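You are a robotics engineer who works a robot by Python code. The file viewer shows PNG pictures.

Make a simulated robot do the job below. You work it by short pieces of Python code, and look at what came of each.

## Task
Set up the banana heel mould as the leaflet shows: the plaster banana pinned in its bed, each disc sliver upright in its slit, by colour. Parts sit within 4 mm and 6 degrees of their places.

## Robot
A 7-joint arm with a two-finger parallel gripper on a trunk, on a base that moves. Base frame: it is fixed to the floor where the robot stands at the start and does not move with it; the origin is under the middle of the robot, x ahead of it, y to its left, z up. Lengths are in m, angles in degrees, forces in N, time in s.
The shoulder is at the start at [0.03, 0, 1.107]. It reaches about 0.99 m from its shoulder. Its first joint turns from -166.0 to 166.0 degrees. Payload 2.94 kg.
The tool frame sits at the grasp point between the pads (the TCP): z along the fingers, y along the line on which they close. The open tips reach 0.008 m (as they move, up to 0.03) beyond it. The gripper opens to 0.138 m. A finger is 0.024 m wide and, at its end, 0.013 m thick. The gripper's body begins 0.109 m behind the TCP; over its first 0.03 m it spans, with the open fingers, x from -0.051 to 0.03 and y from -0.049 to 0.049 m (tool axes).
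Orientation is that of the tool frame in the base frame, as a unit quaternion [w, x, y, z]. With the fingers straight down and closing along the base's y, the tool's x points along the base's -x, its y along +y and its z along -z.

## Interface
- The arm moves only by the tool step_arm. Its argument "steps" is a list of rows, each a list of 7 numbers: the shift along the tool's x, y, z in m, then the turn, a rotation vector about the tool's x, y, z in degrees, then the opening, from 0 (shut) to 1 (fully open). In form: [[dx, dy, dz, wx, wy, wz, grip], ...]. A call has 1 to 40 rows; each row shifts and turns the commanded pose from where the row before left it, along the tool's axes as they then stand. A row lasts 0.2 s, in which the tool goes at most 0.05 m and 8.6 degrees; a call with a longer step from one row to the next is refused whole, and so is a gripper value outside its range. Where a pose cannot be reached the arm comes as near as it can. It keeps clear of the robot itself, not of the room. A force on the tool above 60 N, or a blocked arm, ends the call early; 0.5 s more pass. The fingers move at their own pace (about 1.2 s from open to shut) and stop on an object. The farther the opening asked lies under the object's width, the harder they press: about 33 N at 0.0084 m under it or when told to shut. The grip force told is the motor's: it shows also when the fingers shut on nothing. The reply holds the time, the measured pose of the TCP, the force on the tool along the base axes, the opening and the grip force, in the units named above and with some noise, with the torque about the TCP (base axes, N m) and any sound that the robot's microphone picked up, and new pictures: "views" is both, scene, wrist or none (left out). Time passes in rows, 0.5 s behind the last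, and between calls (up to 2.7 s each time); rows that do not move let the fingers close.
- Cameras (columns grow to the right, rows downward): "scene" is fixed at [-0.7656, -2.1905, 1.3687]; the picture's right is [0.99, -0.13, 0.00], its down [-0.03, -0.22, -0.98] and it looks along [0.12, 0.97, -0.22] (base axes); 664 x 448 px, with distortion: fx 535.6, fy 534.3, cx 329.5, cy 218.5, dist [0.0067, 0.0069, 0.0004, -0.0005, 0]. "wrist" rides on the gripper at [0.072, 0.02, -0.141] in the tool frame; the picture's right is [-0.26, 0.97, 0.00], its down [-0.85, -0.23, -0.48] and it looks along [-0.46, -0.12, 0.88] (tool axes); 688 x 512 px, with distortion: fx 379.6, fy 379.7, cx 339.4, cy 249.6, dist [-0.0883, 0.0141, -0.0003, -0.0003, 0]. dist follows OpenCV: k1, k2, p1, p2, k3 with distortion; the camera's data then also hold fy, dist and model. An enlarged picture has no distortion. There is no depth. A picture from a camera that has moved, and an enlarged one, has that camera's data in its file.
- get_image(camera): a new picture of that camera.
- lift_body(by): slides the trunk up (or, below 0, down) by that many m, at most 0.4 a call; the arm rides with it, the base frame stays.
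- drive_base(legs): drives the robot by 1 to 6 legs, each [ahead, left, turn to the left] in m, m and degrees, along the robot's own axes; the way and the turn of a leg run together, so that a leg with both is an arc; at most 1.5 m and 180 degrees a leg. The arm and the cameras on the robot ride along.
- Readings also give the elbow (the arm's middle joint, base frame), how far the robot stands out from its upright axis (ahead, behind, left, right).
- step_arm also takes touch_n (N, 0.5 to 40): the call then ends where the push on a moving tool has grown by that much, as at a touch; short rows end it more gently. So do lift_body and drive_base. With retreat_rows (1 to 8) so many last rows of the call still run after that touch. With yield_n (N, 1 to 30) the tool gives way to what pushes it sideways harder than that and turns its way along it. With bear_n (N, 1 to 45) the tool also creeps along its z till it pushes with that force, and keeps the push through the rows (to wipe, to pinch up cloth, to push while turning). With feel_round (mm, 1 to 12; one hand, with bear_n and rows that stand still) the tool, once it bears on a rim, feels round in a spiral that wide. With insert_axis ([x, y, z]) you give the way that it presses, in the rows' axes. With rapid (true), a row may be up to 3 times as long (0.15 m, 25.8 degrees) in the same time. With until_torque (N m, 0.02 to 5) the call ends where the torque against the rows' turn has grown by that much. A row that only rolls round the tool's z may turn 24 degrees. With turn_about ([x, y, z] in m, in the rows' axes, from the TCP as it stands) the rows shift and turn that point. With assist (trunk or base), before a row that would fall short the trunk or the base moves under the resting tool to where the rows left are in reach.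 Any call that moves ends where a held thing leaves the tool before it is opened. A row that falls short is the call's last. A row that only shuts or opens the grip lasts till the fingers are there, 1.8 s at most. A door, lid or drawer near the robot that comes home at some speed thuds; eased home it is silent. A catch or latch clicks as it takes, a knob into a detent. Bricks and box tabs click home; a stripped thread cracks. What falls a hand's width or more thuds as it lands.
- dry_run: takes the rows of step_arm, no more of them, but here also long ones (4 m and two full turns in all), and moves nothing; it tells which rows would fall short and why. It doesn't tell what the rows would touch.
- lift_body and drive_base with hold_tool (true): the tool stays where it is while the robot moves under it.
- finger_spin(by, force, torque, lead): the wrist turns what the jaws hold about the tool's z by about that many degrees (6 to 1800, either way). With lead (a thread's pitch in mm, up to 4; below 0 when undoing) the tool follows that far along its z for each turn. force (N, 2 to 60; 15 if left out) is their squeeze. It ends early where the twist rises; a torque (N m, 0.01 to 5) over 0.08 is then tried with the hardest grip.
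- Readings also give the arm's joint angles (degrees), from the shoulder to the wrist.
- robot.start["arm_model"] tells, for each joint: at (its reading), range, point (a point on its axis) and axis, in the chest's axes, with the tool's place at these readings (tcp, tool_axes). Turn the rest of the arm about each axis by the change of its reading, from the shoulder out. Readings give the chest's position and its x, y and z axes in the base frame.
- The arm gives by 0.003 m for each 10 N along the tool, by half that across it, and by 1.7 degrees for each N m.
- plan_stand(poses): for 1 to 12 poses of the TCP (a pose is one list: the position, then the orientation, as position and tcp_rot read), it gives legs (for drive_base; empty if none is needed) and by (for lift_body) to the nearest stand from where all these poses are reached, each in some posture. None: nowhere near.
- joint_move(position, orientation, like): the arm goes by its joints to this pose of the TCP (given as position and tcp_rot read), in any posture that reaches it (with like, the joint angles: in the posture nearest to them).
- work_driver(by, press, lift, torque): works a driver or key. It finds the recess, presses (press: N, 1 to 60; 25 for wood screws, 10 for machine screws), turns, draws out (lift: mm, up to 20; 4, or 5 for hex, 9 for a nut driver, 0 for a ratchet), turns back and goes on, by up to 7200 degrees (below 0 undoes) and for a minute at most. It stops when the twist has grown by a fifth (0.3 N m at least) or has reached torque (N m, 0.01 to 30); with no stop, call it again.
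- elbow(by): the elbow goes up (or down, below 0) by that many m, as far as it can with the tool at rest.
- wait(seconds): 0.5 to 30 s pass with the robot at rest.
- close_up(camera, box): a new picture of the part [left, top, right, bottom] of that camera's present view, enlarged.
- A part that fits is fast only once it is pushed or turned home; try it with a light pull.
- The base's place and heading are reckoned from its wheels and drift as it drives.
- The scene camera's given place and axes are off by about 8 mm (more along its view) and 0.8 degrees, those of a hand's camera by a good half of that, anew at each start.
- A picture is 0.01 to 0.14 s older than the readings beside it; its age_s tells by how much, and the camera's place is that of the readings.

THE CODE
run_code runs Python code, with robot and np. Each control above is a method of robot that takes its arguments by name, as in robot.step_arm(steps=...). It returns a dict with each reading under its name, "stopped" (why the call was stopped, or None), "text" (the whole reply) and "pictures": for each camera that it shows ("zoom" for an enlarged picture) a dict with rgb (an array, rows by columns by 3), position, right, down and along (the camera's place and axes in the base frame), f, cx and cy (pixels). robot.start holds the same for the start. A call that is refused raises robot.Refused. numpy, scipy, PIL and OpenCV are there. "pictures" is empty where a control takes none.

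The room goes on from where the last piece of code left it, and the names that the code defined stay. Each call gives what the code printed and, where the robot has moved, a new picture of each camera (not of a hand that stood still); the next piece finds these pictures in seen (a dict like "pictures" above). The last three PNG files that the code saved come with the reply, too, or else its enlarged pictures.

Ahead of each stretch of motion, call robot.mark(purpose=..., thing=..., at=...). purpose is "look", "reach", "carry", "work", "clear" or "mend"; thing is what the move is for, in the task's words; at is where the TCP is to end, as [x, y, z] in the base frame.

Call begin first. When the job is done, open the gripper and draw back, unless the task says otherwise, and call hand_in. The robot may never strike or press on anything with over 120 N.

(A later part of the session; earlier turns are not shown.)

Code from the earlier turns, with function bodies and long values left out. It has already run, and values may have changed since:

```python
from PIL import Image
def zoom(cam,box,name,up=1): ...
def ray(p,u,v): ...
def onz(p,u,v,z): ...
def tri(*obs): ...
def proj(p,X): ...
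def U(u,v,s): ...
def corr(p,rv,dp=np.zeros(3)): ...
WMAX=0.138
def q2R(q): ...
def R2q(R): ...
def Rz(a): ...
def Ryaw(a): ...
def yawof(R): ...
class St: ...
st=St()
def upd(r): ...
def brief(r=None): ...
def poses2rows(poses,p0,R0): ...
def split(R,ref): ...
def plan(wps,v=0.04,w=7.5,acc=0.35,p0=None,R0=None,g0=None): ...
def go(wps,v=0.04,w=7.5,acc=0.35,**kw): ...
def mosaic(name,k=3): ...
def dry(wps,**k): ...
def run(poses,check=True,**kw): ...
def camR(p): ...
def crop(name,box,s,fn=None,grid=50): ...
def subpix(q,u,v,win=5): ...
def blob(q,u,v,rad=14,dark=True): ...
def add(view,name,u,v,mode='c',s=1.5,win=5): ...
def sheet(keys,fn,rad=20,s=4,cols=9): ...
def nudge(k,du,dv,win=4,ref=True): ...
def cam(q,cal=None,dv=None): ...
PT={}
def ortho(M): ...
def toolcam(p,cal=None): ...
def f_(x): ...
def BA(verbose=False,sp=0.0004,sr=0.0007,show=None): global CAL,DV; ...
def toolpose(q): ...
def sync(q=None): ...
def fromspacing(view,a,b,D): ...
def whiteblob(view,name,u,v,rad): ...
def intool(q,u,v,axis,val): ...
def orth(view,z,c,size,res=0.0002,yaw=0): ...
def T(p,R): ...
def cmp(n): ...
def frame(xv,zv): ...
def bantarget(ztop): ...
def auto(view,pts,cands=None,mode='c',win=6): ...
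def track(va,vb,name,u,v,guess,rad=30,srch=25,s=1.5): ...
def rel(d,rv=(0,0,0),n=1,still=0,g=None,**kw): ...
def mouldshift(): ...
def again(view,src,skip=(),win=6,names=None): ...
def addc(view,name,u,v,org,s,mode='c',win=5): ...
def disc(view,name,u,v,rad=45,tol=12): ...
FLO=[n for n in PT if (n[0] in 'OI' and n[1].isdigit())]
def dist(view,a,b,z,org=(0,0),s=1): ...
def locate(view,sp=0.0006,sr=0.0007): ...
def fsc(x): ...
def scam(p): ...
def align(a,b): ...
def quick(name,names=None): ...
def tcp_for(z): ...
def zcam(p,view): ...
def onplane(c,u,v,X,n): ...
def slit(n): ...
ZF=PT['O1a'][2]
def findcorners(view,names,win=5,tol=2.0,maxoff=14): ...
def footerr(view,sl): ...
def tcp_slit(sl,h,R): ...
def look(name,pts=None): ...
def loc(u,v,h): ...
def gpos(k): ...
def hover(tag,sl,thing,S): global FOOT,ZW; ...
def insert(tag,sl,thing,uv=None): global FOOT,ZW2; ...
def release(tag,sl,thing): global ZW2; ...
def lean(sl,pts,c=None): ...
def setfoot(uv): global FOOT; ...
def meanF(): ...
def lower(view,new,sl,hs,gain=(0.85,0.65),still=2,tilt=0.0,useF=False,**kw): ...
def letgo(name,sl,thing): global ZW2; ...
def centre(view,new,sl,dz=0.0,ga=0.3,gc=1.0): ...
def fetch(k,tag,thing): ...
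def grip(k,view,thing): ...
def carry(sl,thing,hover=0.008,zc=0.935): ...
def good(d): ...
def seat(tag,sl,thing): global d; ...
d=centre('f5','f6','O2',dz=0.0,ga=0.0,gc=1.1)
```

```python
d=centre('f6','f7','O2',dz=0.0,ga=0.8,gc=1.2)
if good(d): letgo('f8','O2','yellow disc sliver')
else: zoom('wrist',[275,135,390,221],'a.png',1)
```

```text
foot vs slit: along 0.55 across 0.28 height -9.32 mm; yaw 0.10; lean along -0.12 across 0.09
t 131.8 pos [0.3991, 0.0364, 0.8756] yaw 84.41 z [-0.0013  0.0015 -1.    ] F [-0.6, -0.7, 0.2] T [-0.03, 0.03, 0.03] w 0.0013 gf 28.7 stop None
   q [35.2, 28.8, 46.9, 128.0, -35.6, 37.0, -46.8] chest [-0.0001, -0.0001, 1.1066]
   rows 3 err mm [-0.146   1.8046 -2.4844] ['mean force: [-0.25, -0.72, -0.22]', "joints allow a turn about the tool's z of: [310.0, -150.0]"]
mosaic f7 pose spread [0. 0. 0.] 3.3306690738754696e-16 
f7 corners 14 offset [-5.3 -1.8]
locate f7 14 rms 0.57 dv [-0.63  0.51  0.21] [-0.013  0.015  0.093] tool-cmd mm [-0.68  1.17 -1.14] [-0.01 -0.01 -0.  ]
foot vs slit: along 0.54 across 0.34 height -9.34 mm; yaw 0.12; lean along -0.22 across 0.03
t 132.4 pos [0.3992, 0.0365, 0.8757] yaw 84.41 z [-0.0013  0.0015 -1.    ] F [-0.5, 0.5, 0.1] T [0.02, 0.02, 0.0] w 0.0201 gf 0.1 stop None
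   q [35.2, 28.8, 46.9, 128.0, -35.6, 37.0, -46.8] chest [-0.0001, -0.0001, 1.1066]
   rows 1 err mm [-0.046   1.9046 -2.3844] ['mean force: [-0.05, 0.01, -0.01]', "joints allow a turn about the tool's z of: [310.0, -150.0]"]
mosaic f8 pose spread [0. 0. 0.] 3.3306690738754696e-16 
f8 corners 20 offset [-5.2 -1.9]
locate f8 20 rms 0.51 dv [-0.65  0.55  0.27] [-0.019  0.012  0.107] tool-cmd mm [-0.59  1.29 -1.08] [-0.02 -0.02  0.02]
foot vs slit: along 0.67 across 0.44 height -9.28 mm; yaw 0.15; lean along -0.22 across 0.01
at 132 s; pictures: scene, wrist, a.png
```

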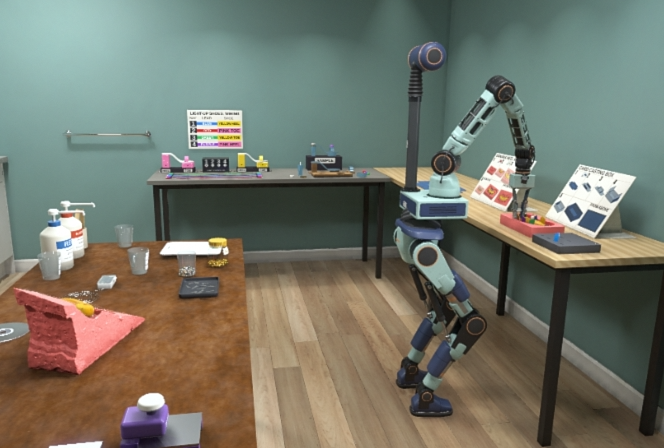

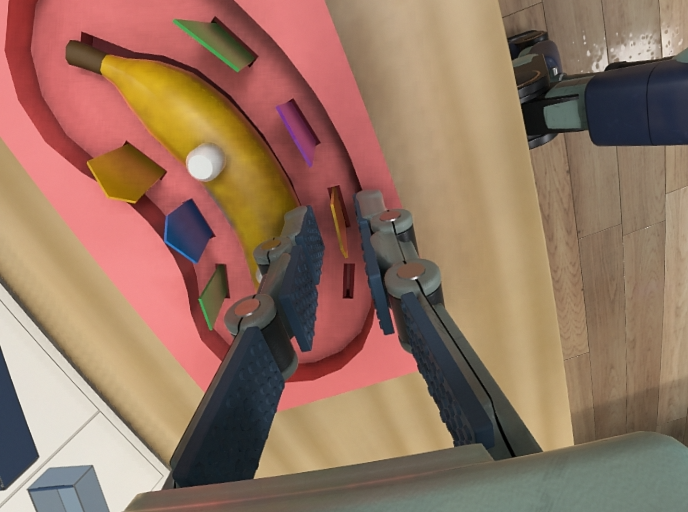

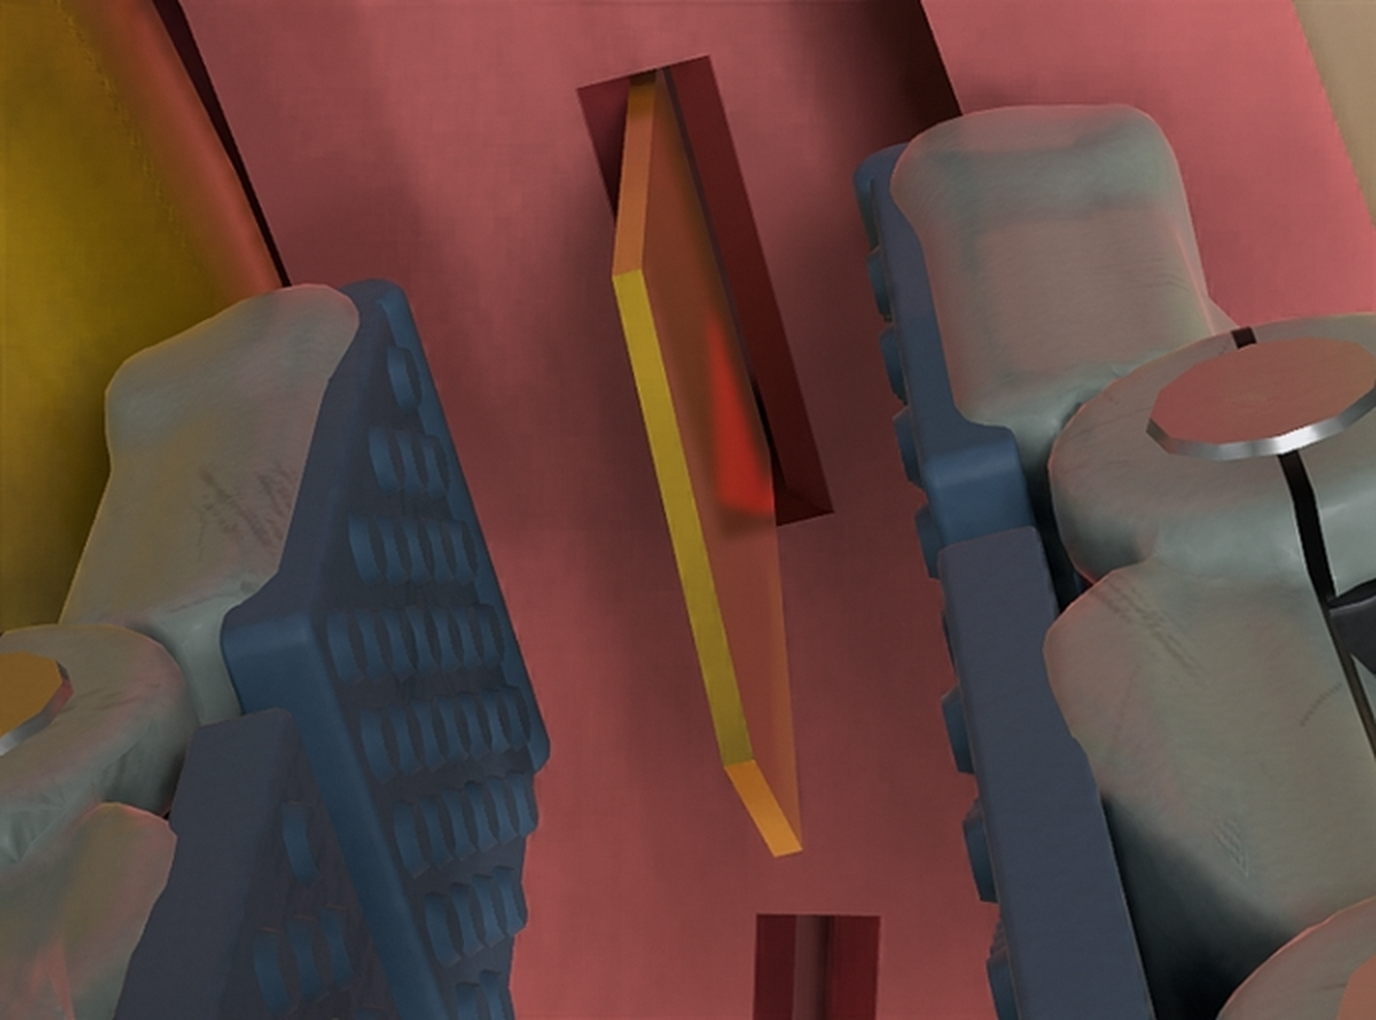

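```python
lean('O2',[(627,273,26.8),(738,765,37.7),(788,853,30.0)])
sync('f8')
S=fetch('B1','g','blue disc sliver')
hover('g','O1','blue disc sliver',S)
```

```text
O2 [-12.9    0.16  26.83] lean 0.3 deg
O2 [ 4.82  0.19 37.73] lean 0.2 deg
O2 [13.65  0.15 30.03] lean 0.2 deg
sync: pose [0.3987 0.0359 0.877 ] yaw 84.59 z [ 0.0002  0.0038 -1.    ] off cmd mm [-0.59  1.29 -1.08] off reading [-0.55 -0.61  1.3 ]
t 135.8 pos [0.3844, -0.3008, 0.9036] yaw 92.11 z [-0.0028 -0.0001 -1.    ] F [0.3, -0.2, -0.7] T [-0.01, -0.01, 0.01] w 0.029 gf 0.0 stop None
   q [75.9, 36.8, 46.0, 108.4, -34.5, 49.9, -104.4] chest [0.0, -0.0001, 1.1059]
   rows 15 err mm [-0.0519 -0.551   2.252 ] ["joints allow a turn about the tool's z of: [350.0, -90.0]"]
mosaic g1 pose spread [0. 0. 0.] 3.3306690738754696e-16 
g1 corners 10 offset [-0.6  0.6]
locate g1 10 rms 0.49 dv [-0.12  0.07 -0.62] [-0.002  0.008 -0.002] tool-cmd mm [ 0.37 -0.9   2.39] [ 0.04  0.16 -0.13]
sync: pose [ 0.3848 -0.3012  0.9037] yaw 92.31 z [-0.0028  0.0007 -1.    ] off cmd mm [ 0.37 -0.9   2.39] off reading [ 0.42 -0.35  0.14]
t 137.8 pos [0.3824, -0.3006, 0.8787] yaw 92.27 z [-0.0028 -0.0001 -1.    ] F [-0.3, -0.5, -0.4] T [0.02, -0.02, -0.03] w 0.0013 gf 28.5 stop None
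   q [75.1, 39.5, 44.8, 109.3, -37.8, 47.2, -102.0] chest [-0.0001, -0.0001, 1.1064]
   rows 6 err mm [-2.1263 -0.17   -0.148 ] ['mean force: [-0.19, 0.65, 0.38]', "joints allow a turn about the tool's z of: [350.0, -90.0]"]
mosaic g2 pose spread [0. 0. 0.] 2.220446049250313e-16 
g2 corners 3 offset [ 2.1 -8.4]
locate g2 3 rms 0.54 dv [ 0.66  1.43 -0.29] [ 0.006 -0.006 -0.002] tool-cmd mm [-0.47 -0.38  0.51] [-0.07  0.05 -0.04]
slot centre in tool [-0.0006  0.0001  0.0493]
sync: pose [ 0.3841 -0.3008  0.8794] yaw 92.33 z [-0.0022 -0.0009 -1.    ] off cmd mm [-0.47 -0.38  0.51] off reading [ 1.65 -0.21  0.66]
t 141.9 pos [0.4079, 0.0797, 0.8907] yaw 68.14 z [-0.0022 -0.0039 -1.    ] F [0.2, -0.2, 0.2] T [0.01, 0.01, -0.01] w 0.0013 gf 28.2 stop None
   q [27.3, 28.1, 46.1, 124.4, -32.3, 40.2, -27.2] chest [-0.0001, -0.0001, 1.1058]
   rows 18 err mm [-0.832  -0.7175 -3.4848] ["joints allow a turn about the tool's z of: [280.0, -170.0]"]
mosaic g3 pose spread [0. 0. 0.] 3.3306690738754696e-16 
g3 corners 13 offset [-0.2  2.2]
locate g3 13 rms 0.54 dv [-0.65 -0.19  0.86] [-0.004  0.    -0.021] tool-cmd mm [ 0.06 -0.17 -2.59] [-0.36  0.08  0.07]
foot vs slit: along -0.51 across 0.17 height 4.40 mm; yaw 0.07; lean along 0.36 across -0.06
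foot corner expected at [698.511  600.2182]
at 142 s; pictures: scene, wrist, a.png
```

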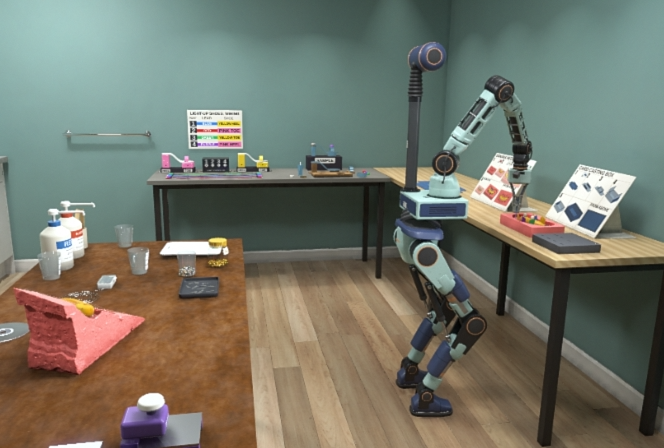

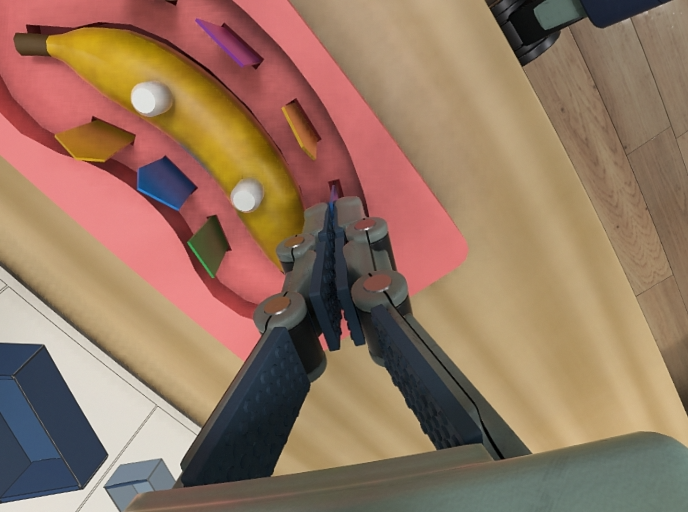

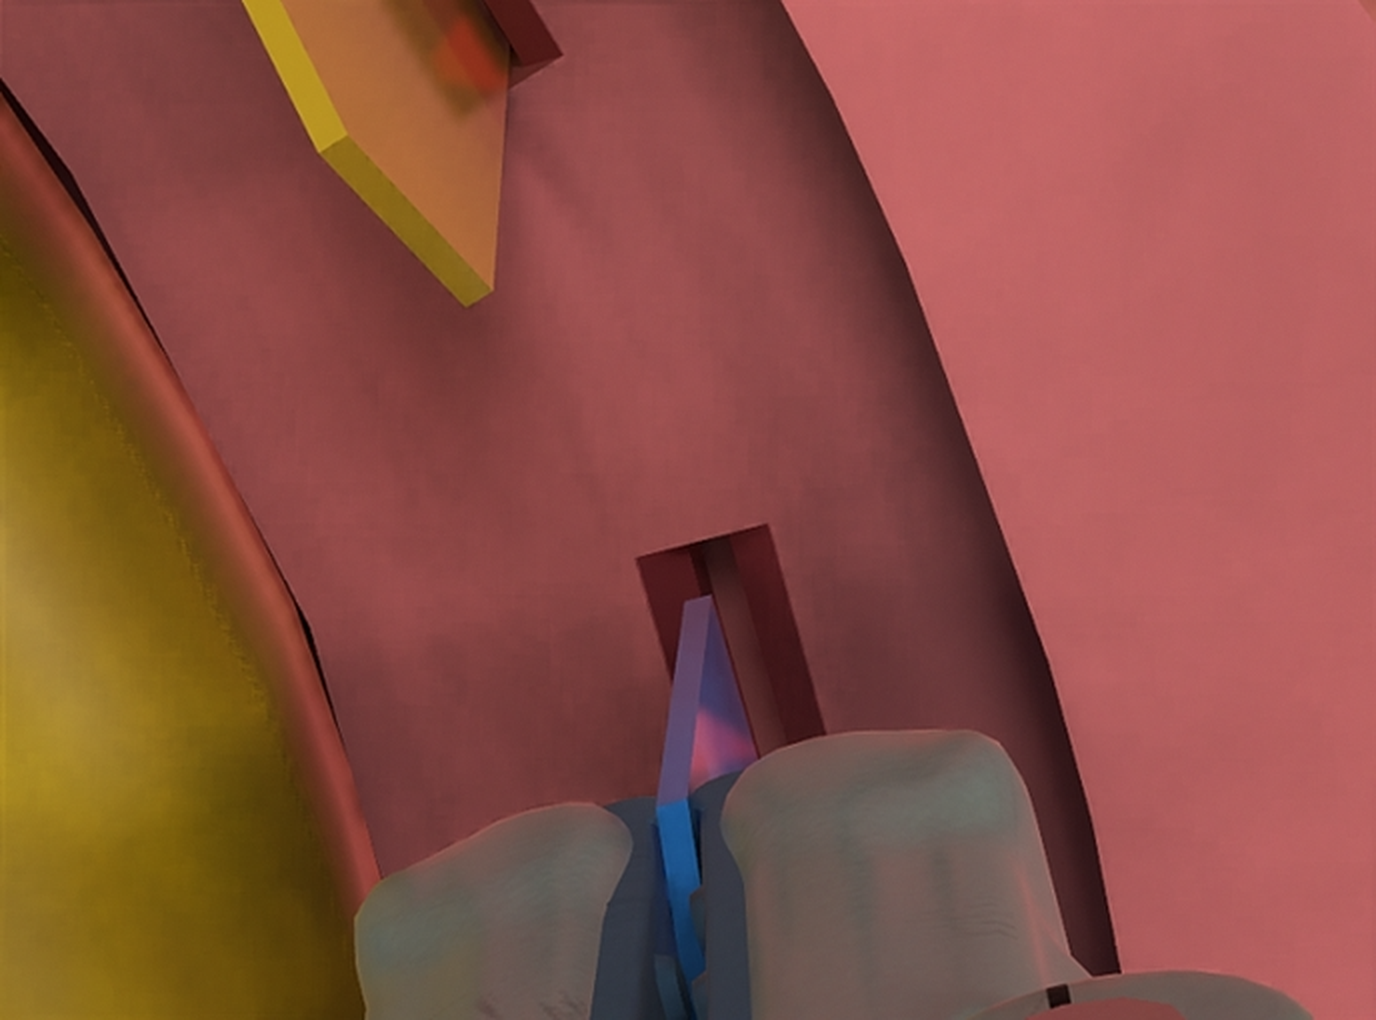

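```python
setfoot((697,599))
robot.mark(purpose='work',thing='blue disc sliver',at=list(map(float,tcp_slit('O1',-0.01,st.cR))))
d=lower('g3','g4','O1',[0.001,-0.002,-0.005,-0.0075,-0.0092],gain=(0.85,0.5),touch_n=5)
if good(d): letgo('g5','O1','blue disc sliver')
else: print('not yet');zoom('wrist',[275,135,390,221],'a.png',1)
```

```text
FOOT [-0.0006  0.0005  0.0591]
foot vs slit: along -0.59 across 0.23 height 4.40 mm; yaw 0.07; lean along 0.36 across -0.06
sync: pose [0.4088 0.0802 0.8916] yaw 68.37 z [-0.0014 -0.0062 -1.    ] off cmd mm [ 0.06 -0.17 -2.59] off reading [0.89 0.54 0.89]
t 143.5 pos [0.4088, 0.0814, 0.8775] yaw 68.14 z [ 0.0028 -0.0078 -1.    ] F [-0.5, -0.6, -0.7] T [-0.01, -0.02, 0.02] w 0.0013 gf 28.5 stop None
   q [25.3, 29.5, 44.1, 124.8, -34.4, 38.3, -25.2] chest [-0.0002, -0.0001, 1.1058]
   rows 7 err mm [ 0.0049  0.8415 -0.488 ] ['mean force: [-1.07, 0.22, 0.27]', "joints allow a turn about the tool's z of: [280.0, -170.0]"]
mosaic g4 pose spread [0. 0. 0.] 2.220446049250313e-16 
g4 corners 8 offset [ 0.6 -3. ]
locate g4 8 rms 0.38 dv [ 0.53  0.29 -0.75] [ 0.004 -0.004  0.002] tool-cmd mm [0.43 0.93 0.75] [-0.16 -0.42 -0.03]
foot vs slit: along 0.73 across 0.63 height -8.45 mm; yaw 0.04; lean along 0.36 across -0.50
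not yet
at 143 s; pictures: scene, wrist, a.png
```

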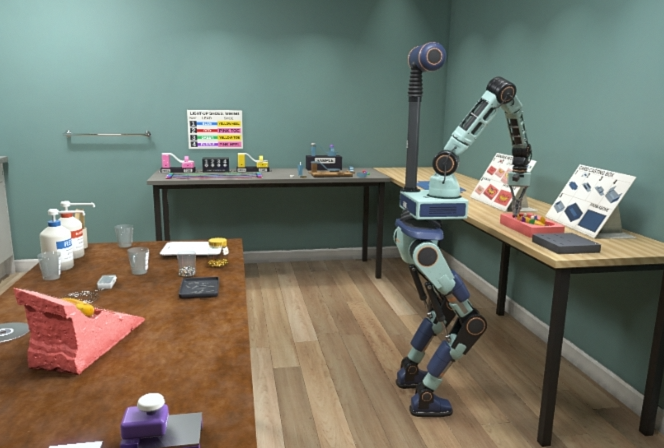

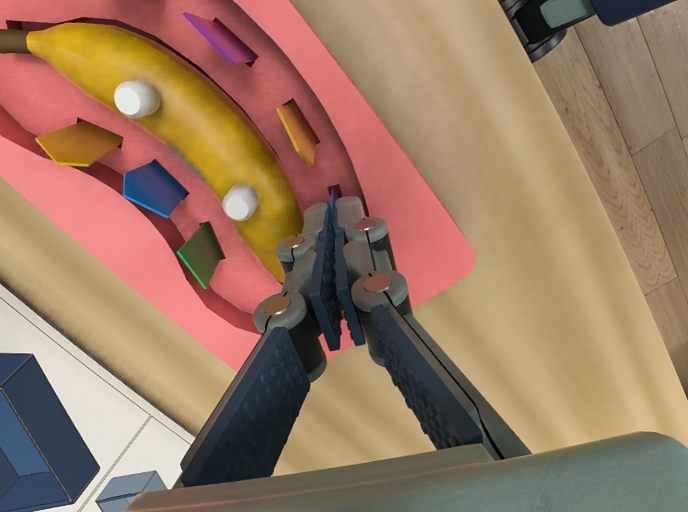

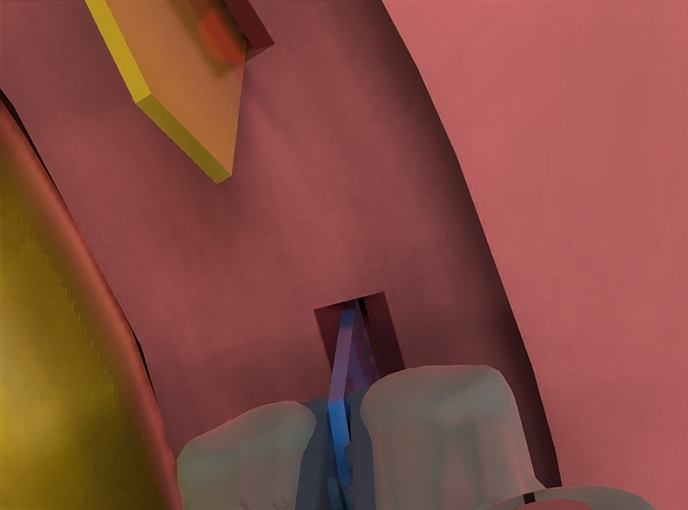

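```python
d=centre('g4','g5','O1',dz=-0.0007,ga=0.5,gc=1.35)
if good(d): letgo('g6','O1','blue disc sliver')
else: zoom('wrist',[275,135,390,221],'a.png',1)
```

```text
foot vs slit: along 0.73 across 0.63 height -8.45 mm; yaw 0.04; lean along 0.36 across -0.50
t 144.1 pos [0.4089, 0.0815, 0.8775] yaw 68.24 z [ 0.0028 -0.0077 -1.    ] F [-1.0, -1.1, -1.1] T [-0.02, 0.03, 0.03] w 0.0013 gf 28.4 stop None
   q [25.3, 29.5, 44.1, 124.7, -34.4, 38.4, -25.2] chest [-0.0001, -0.0002, 1.1058]
   rows 3 err mm [1.036  0.9655 0.212 ] ['mean force: [-0.95, -1.58, -0.39]', "joints allow a turn about the tool's z of: [280.0, -170.0]"]
mosaic g5 pose spread [0. 0. 0.] 2.220446049250313e-16 
g5 corners 12 offset [-0.8 -1.6]
locate g5 12 rms 0.57 dv [ 0.53  0.24 -0.86] [ 0.005  0.    -0.005] tool-cmd mm [1.35 0.97 1.3 ] [-0.19 -0.38  0.  ]
foot vs slit: along 0.71 across 0.60 height -8.60 mm; yaw 0.07; lean along 0.39 across -0.48
at 144 s; pictures: scene, wrist, a.png
```

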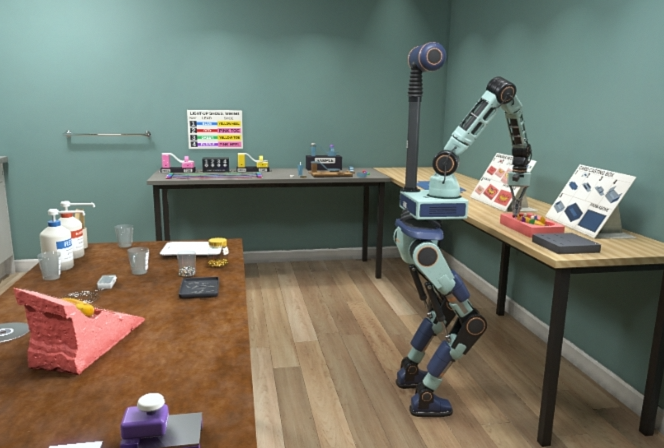

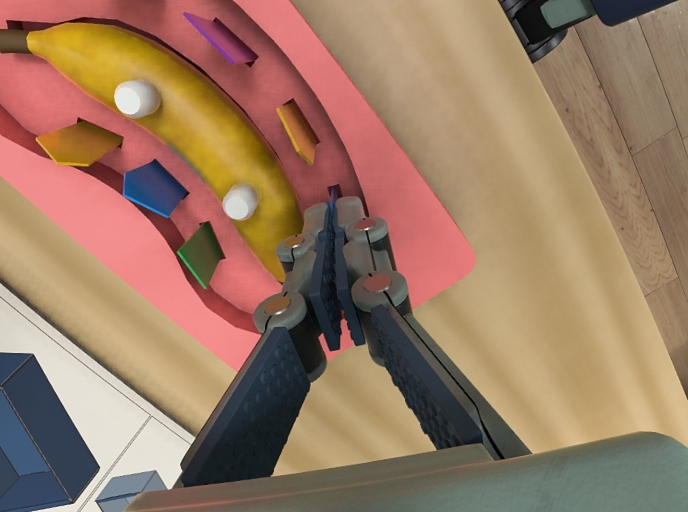

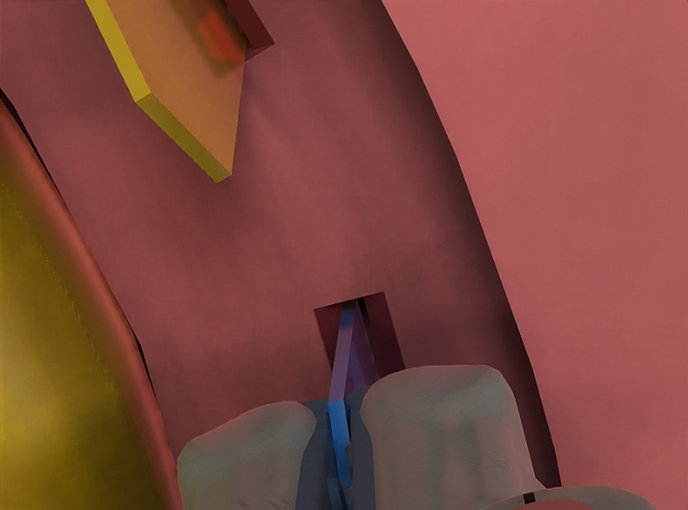

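```python
d=centre('g5','g6','O1',dz=-0.0003,ga=1.3,gc=0.9)
if good(d): letgo('g7','O1','blue disc sliver')
else: zoom('wrist',[275,135,390,221],'a.png',1)
```

```text
foot vs slit: along 0.71 across 0.60 height -8.60 mm; yaw 0.07; lean along 0.39 across -0.48
t 144.8 pos [0.4084, 0.0817, 0.8773] yaw 68.24 z [ 0.0028 -0.0077 -1.    ] F [-0.5, 0.4, -0.2] T [0.0, -0.03, 0.0] w 0.0013 gf 27.9 stop None
   q [25.3, 29.4, 44.0, 125.1, -34.5, 37.9, -25.0] chest [-0.0001, -0.0001, 1.1058]
   rows 3 err mm [1.3756 1.8236 0.312 ] ['mean force: [-0.29, -0.58, 0.18]', "joints allow a turn about the tool's z of: [280.0, -170.0]"]
mosaic g6 pose spread [0. 0. 0.] 3.3306690738754696e-16 
g6 corners 16 offset [-1.   0.7]
locate g6 16 rms 0.48 dv [-0.27 -0.07  0.25] [ 0.001  0.009 -0.031] tool-cmd mm [1.3  1.82 0.72] [-0.11 -0.43  0.01]
foot vs slit: along 0.65 across -0.29 height -9.48 mm; yaw 0.07; lean along 0.31 across -0.50
t 145.6 pos [0.4078, 0.0813, 0.877] yaw 68.24 z [ 0.0028 -0.0077 -1.    ] F [1.0, -0.6, -0.9] T [0.01, 0.01, -0.03] w 0.0197 gf 0.1 stop None
   q [25.3, 29.3, 44.0, 125.2, -34.5, 37.8, -25.0] chest [-0.0001, -0.0001, 1.1058]
   rows 1 err mm [0.7756 1.4236 0.012 ] ['mean force: [0.3, -0.19, -0.11]', "joints allow a turn about the tool's z of: [280.0, -170.0]"]
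mosaic g7 pose spread [0. 0. 0.] 3.3306690738754696e-16 
g7 corners 17 offset [ 3.2 -4.6]
locate g7 17 rms 0.47 dv [ 0.99  0.3  -0.07] [0.006 0.    0.001] tool-cmd mm [0.28 1.94 0.8 ] [-0.08 -0.39 -0.01]
foot vs slit: along 0.39 across -1.33 height -9.41 mm; yaw 0.05; lean along 0.29 across -0.45
at 146 s; pictures: scene, wrist, a.png
```

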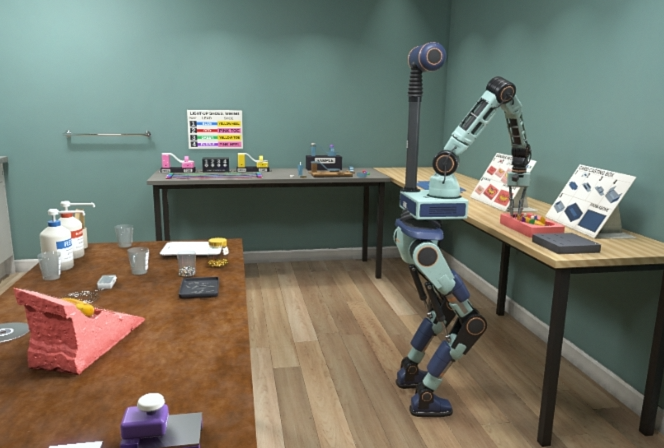

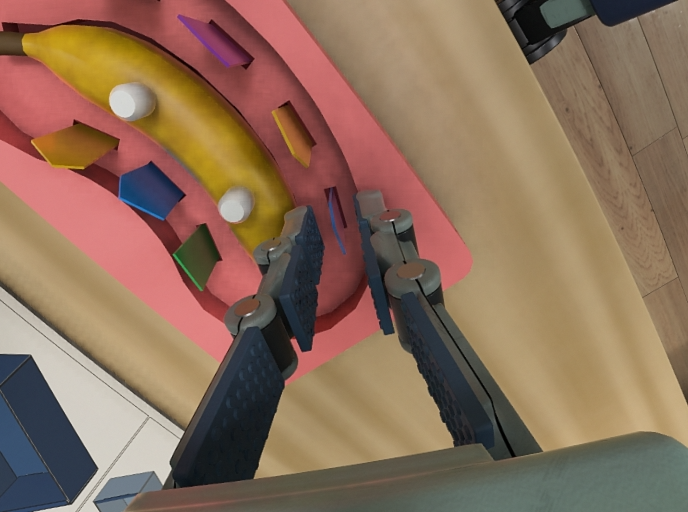

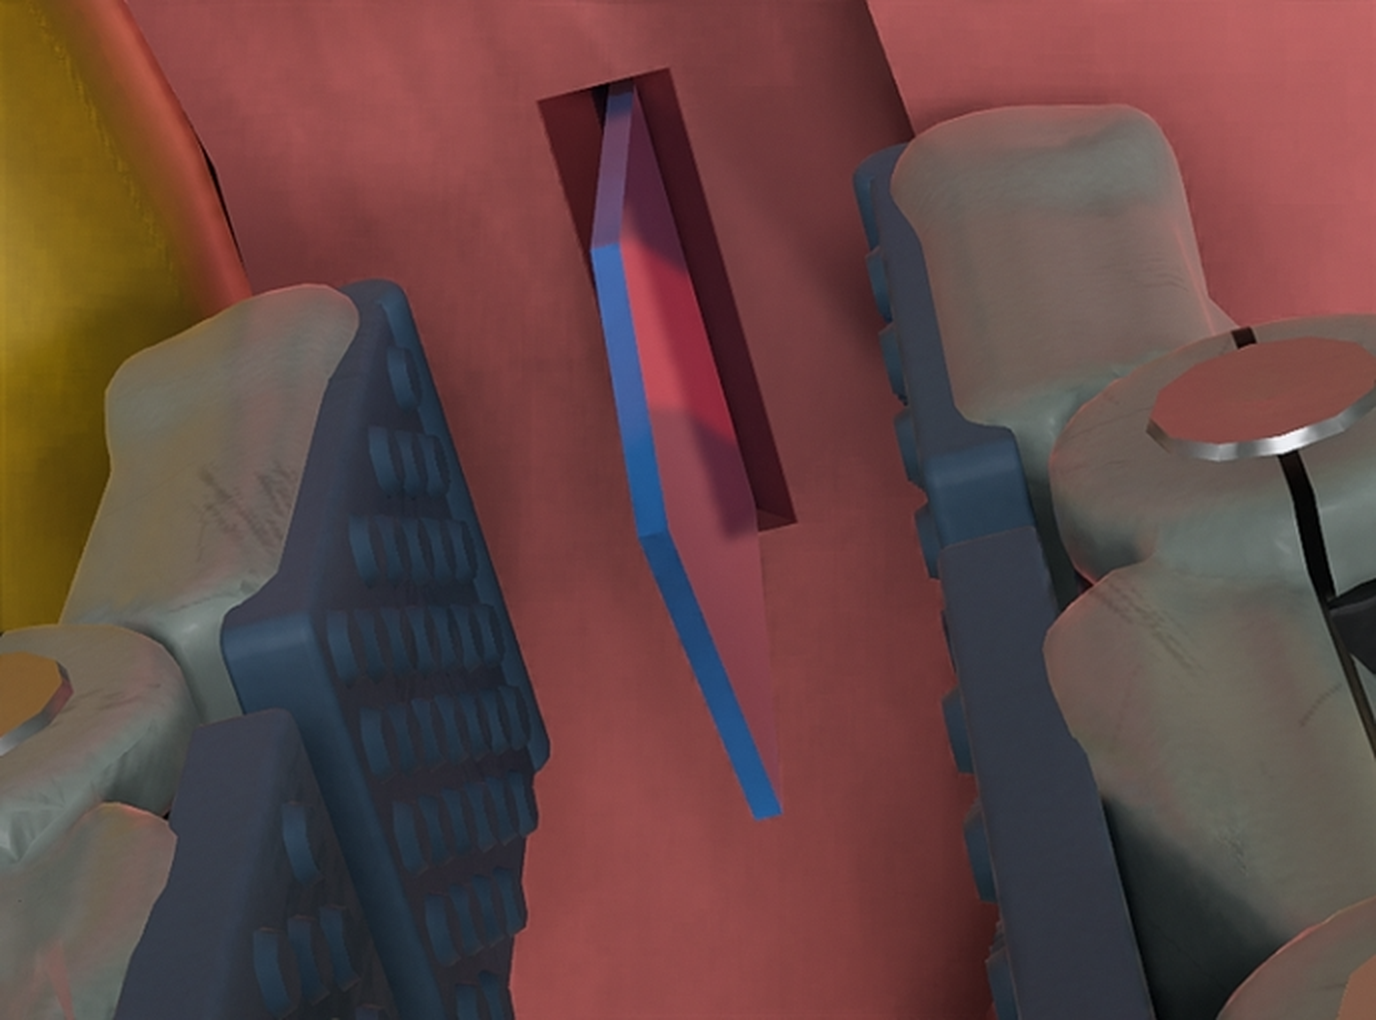

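```python
lean('O1',[(604,246,24.3),(653,537,36.8),(767,817,25.8)])
sync('g7');P0=st.cp.copy()
robot.mark(purpose='clear',thing='banana heel mould',at=[0.44,-0.01,1.0])
r=go([(P0+[0,0,0.04],68.3,0.021),([0.44,-0.01,1.0],75,WMAX)],v=0.03,acc=0.3)
q=mosaic('fin');findcorners('fin',FLO);locate('fin');Image.fromarray(q['rgb']).resize((1520,1120),Image.LANCZOS).save('a.png')
SP=zoom('scene',[470,165,570,232],'b.png',2);mouldshift()
hm=(PT['H1']+PT['H2'])/2
Image.fromarray(orth('fin',ZF+0.007,hm,(0.19,0.29),yaw=2.4)).save('c.png')
```

```text
O1 [-13.11  -1.07  24.31] lean -2.0 deg
O1 [-5.19 -1.25 36.81] lean -1.6 deg
O1 [14.26 -1.03 25.81] lean -1.8 deg
sync: pose [0.4073 0.0818 0.8778] yaw 68.35 z [ 0.0054 -0.0077 -1.    ] off cmd mm [0.28 1.94 0.8 ] off reading [-0.5   0.52  0.78]
t 147.8 pos [0.4392, -0.0119, 0.9997] yaw 74.73 z [-0.0005  0.0072 -1.    ] F [0.4, 0.2, 0.2] T [-0.03, 0.03, 0.0] w 0.1379 gf 0.1 stop None
   q [50.6, 19.4, 57.1, 114.6, -19.2, 56.1, -58.7] chest [-0.0001, -0.0002, 1.1062]
   rows 9 err mm [-0.8 -1.9 -0.3] ["joints allow a turn about the tool's z of: [250.0, -150.0]"]
mosaic fin pose spread [0. 0. 0.] 2.220446049250313e-16 
fin corners 17 offset [ 7.8 -1.6]
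locate fin 17 rms 0.31 dv [ 1.22 -0.48  0.09] [-0.008 -0.012 -0.027] tool-cmd mm [-1.41 -1.13  0.53] [ 0.39 -0.07 -0.22]
mould shift px (0.65 mm each) [ 0.0183 -0.0316] 0.9967796608838364
at 148 s; pictures: scene, wrist, a.png, b.png, c.png
```

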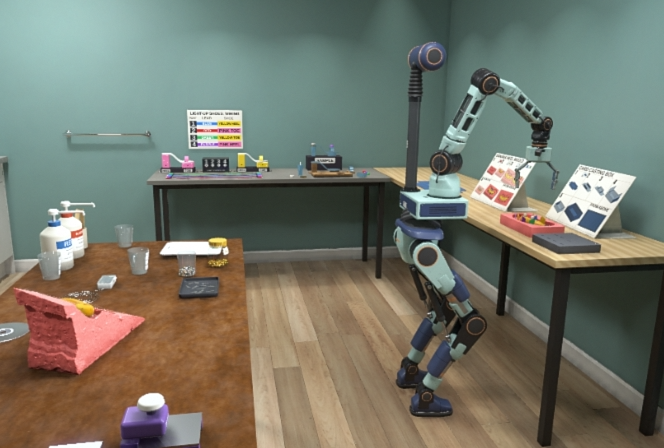

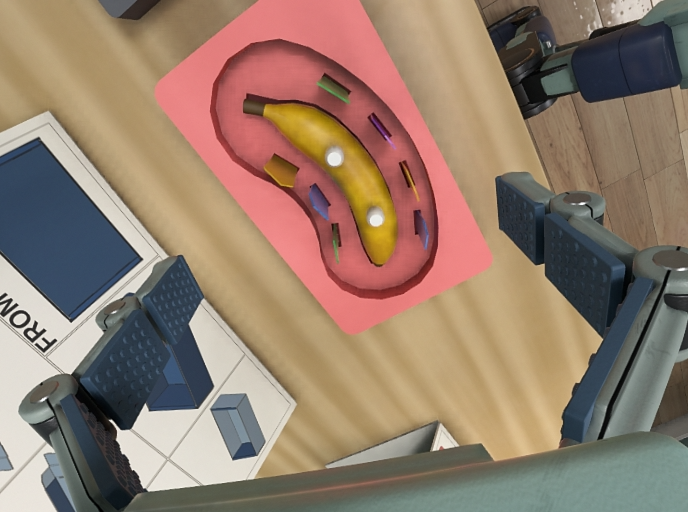

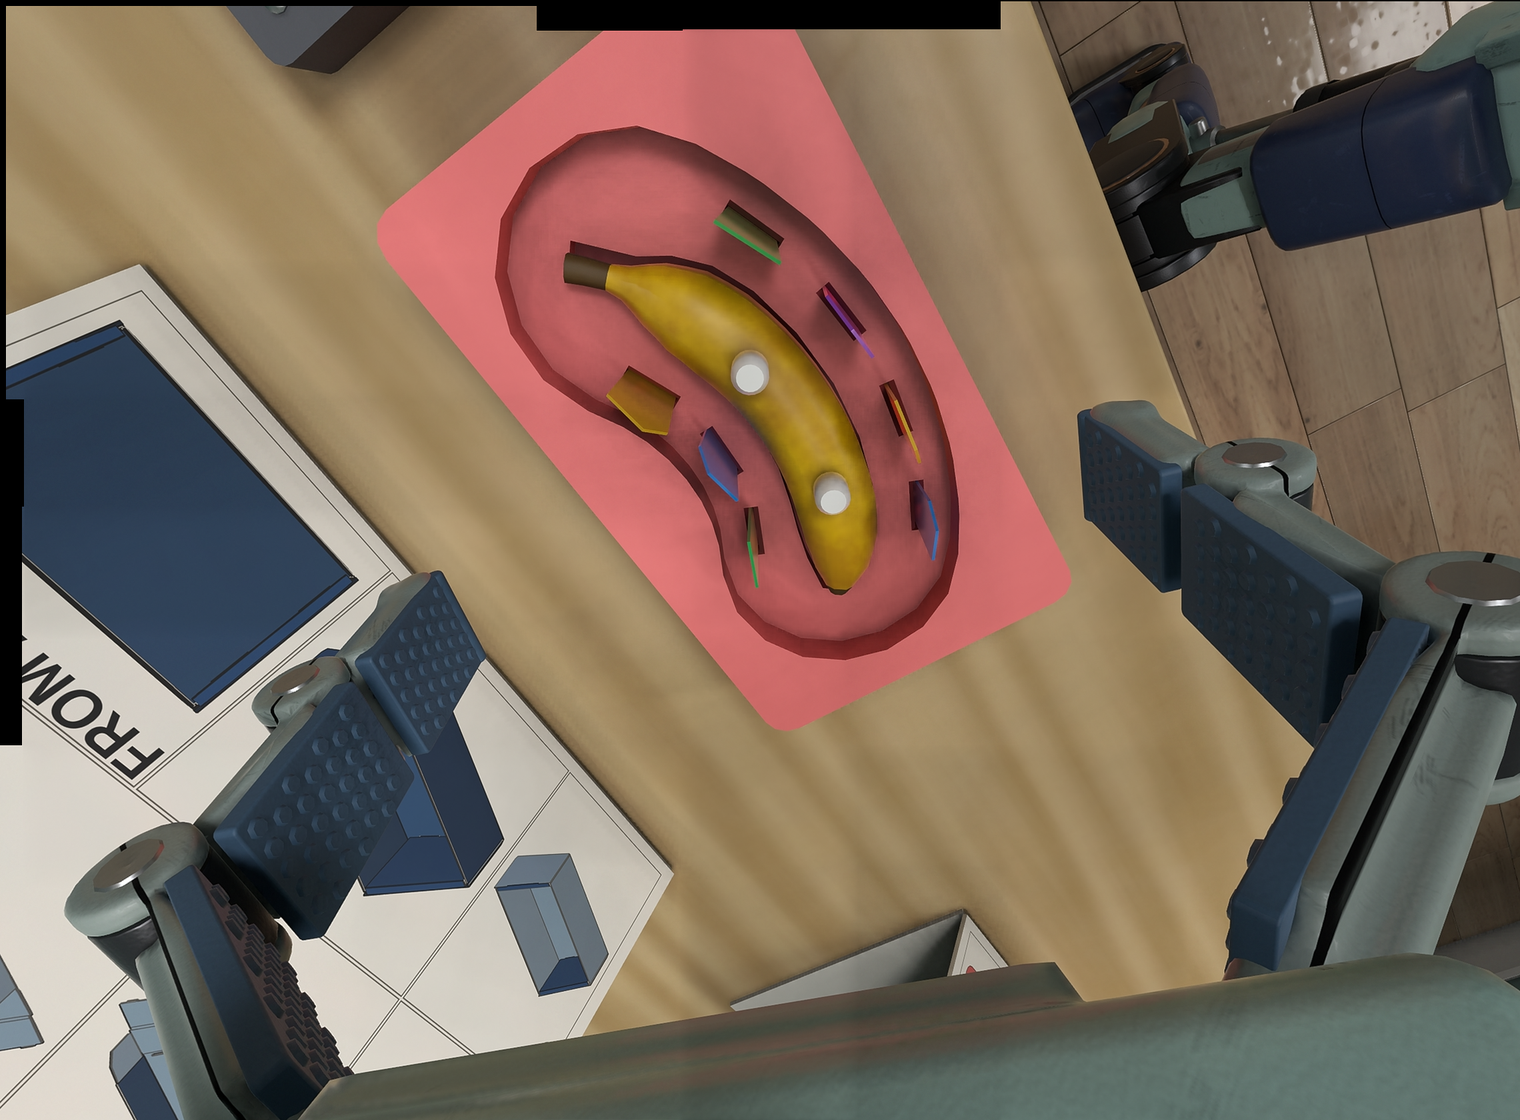

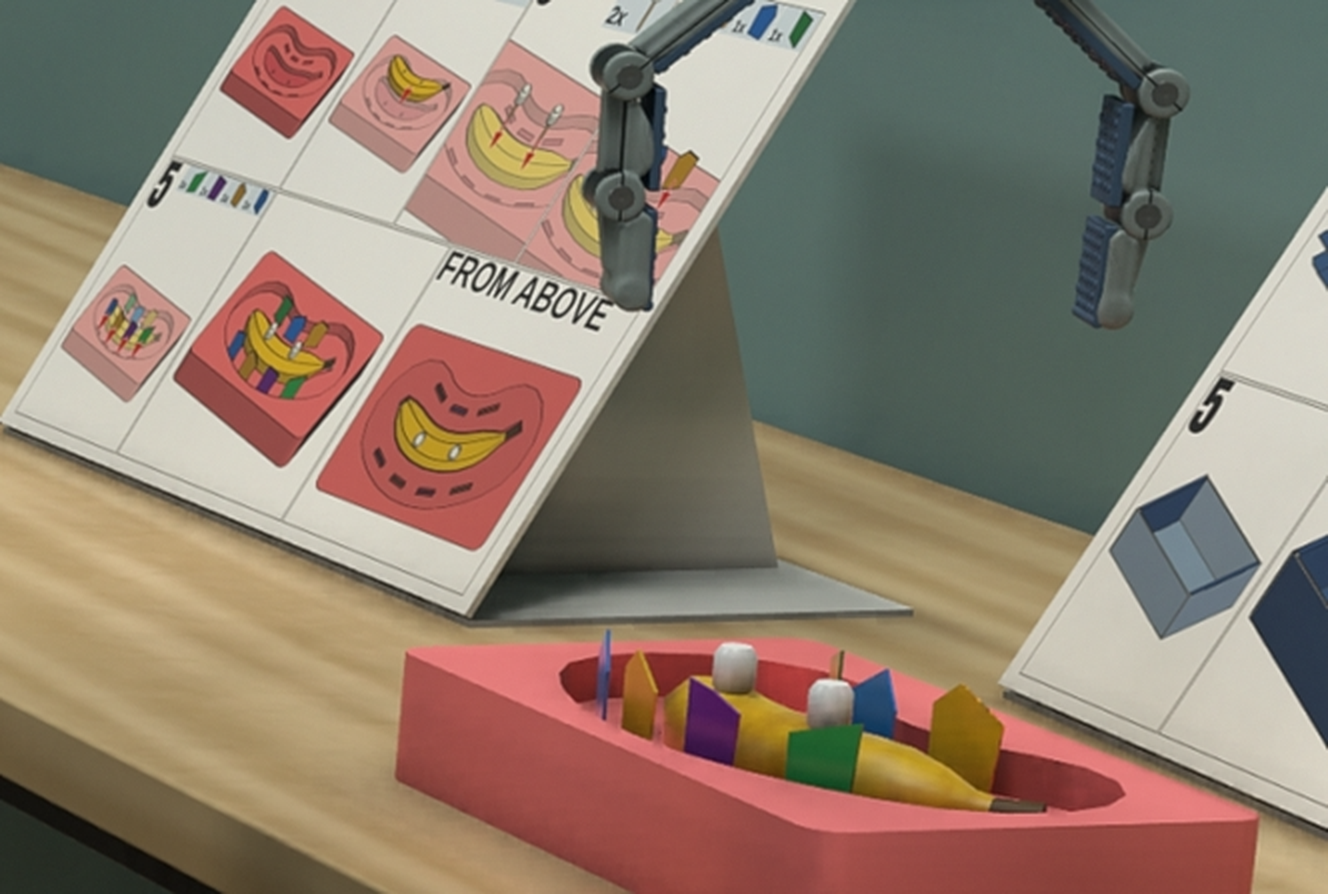

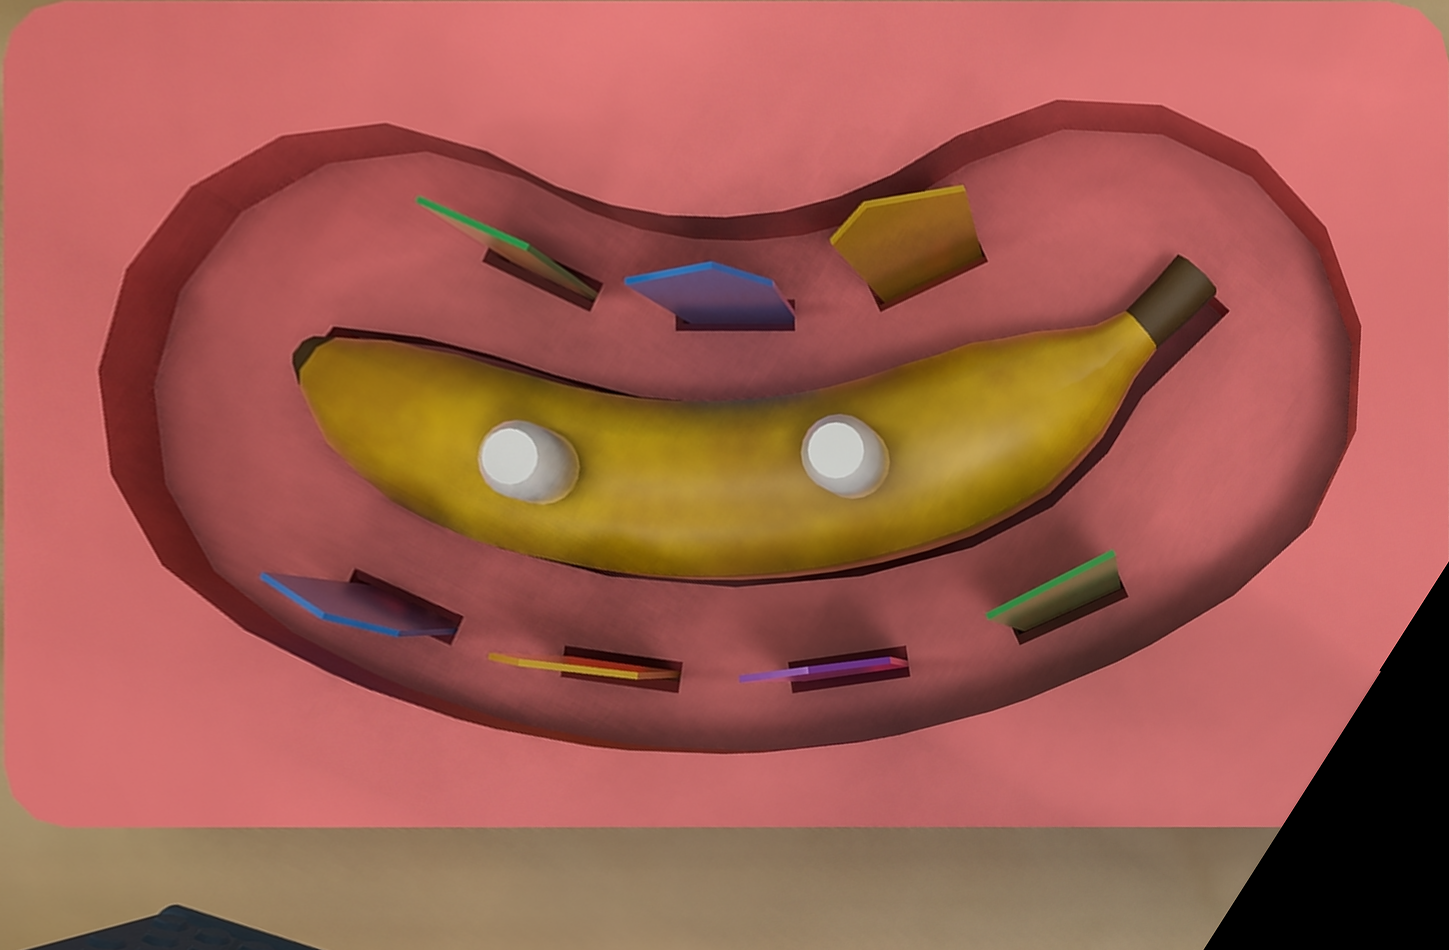

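```python
c=cam('fin')
def fromortho(u,v,z):
    X=Rz(2.4)@np.array([-(v-475)*0.0002,-(u-724.5)*0.0002,0])+[hm[0],hm[1],ZF+0.007]
    return onz(c,*proj(c,X)[0],z)
tops={'I1':[(528,246,35.9),(418,200,27.8)],'I2':[(772,283,24.3),(712,265,36.8),(626,281,25.8)],'I3':[(964,188,26.8),(863,204,37.7),(833,242,30)],
 'O1':[(399,633,24.3),(325,616,36.8),(262,576,25.8)],'O2':[(637,676,26.8),(519,662,37.7),(489,657,30)],'O3':[(893,660,29.8),(739,680,36.6)],'O4':[(1114,553,35.9),(988,617,27.8)]}
for sl_,pts in tops.items():
    ce,e,L,_=slit(sl_);n=np.array([e[1],-e[0],0]);F=np.stack([e,n,[0,0,1]],1)
    X=np.array([(fromortho(u,v,ZF+h/1000)-ce)@F*1000 for u,v,h in pts])
    print(sl_,'along',X[:,0].round(1),'across',X[:,1].round(1),'lean deg',np.degrees(np.arctan(X[:,1]/(X[:,2]+10))).round(1))
for nme,(u,v),h in (('pin far',(509,456),'H1'),('pin near',(835,450),'H2')):
    print(nme,((fromortho(u,v,0.8665)-PT[h])*1000).round(1))
stem=fromortho(1197,272,ZF+0.0067);bed=(PT['stemA']+PT['stemB'])/2;print('stem end vs groove end mm',((stem-bed)*1000).round(1))
# heights, from the scene camera with the wrist camera
for nme,o_,s_ in [('O1 peak',(325,616),(608,629)),('O2 peak',(519,662),(640,652)),('O3 peak',(739,680),(690,677)),('O4 peak',(1114,553),(862,724)),('I1 peak',(528,246),(842,651)),('I2 peak',(712,265),(887,670)),('I3 peak',(863,204),(962,684)),('pin far',(509,456),(737,646)),('pin near',(835,450),(832,682))]:
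    uv=proj(c,fromortho(*o_,0.86))[0];X,e_=tri((c,*uv),(scam(SP),*U(*s_,2)));print(nme,'height over floor %.1f'%((X[2]-ZF)*1000),(e_*1000).round(1))
```

```text
I1 along [-13.3  13. ] across [0.7 0.4] lean deg [0.9 0.7]
I2 along [-14.1  -6.6  12.9] across [0.1 0.1 0.1] lean deg [0.1 0.1 0.2]
I3 along [-13.8   4.   12.4] across [3.  4.2 3. ] lean deg [4.6 5.  4.3]
O1 along [-13.3  -5.9  13.8] across [-0.9 -1.3 -1.4] lean deg [-1.5 -1.6 -2.2]
O2 along [-12.9   4.6  13.5] across [0.2 0.3 0.1] lean deg [0.4 0.4 0.1]
O3 along [-14.8  12. ] across [-0.6 -0.6] lean deg [-0.9 -0.7]
O4 along [-13.3  13. ] across [2.7 2.1] lean deg [3.4 3.2]
pin far [-0.8 -0.  48.3]
pin near [ 0.3  0.1 48.2]
stem end vs groove end mm [1.6 2.  6.7]
O1 peak height over floor 37.7 [0.3 0.3]
O2 peak height over floor 37.5 [0.1 0.1]
O3 peak height over floor 37.3 [0.1 0.1]
O4 peak height over floor 35.8 [0.1 0.1]
I1 peak height over floor 36.1 [0.2 0.2]
I2 peak height over floor 36.8 [0. 0.]
I3 peak height over floor 37.7 [0.1 0.1]
pin far height over floor 38.3 [0. 0.]
pin near height over floor 38.4 [0. 0.]
at 148 s; pictures: none, as the robot has not moved
```

```python
ZY=zoom('wrist',[235,135,350,221],'a.png',2)
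```

```text
at 148 s; pictures: a.png
```

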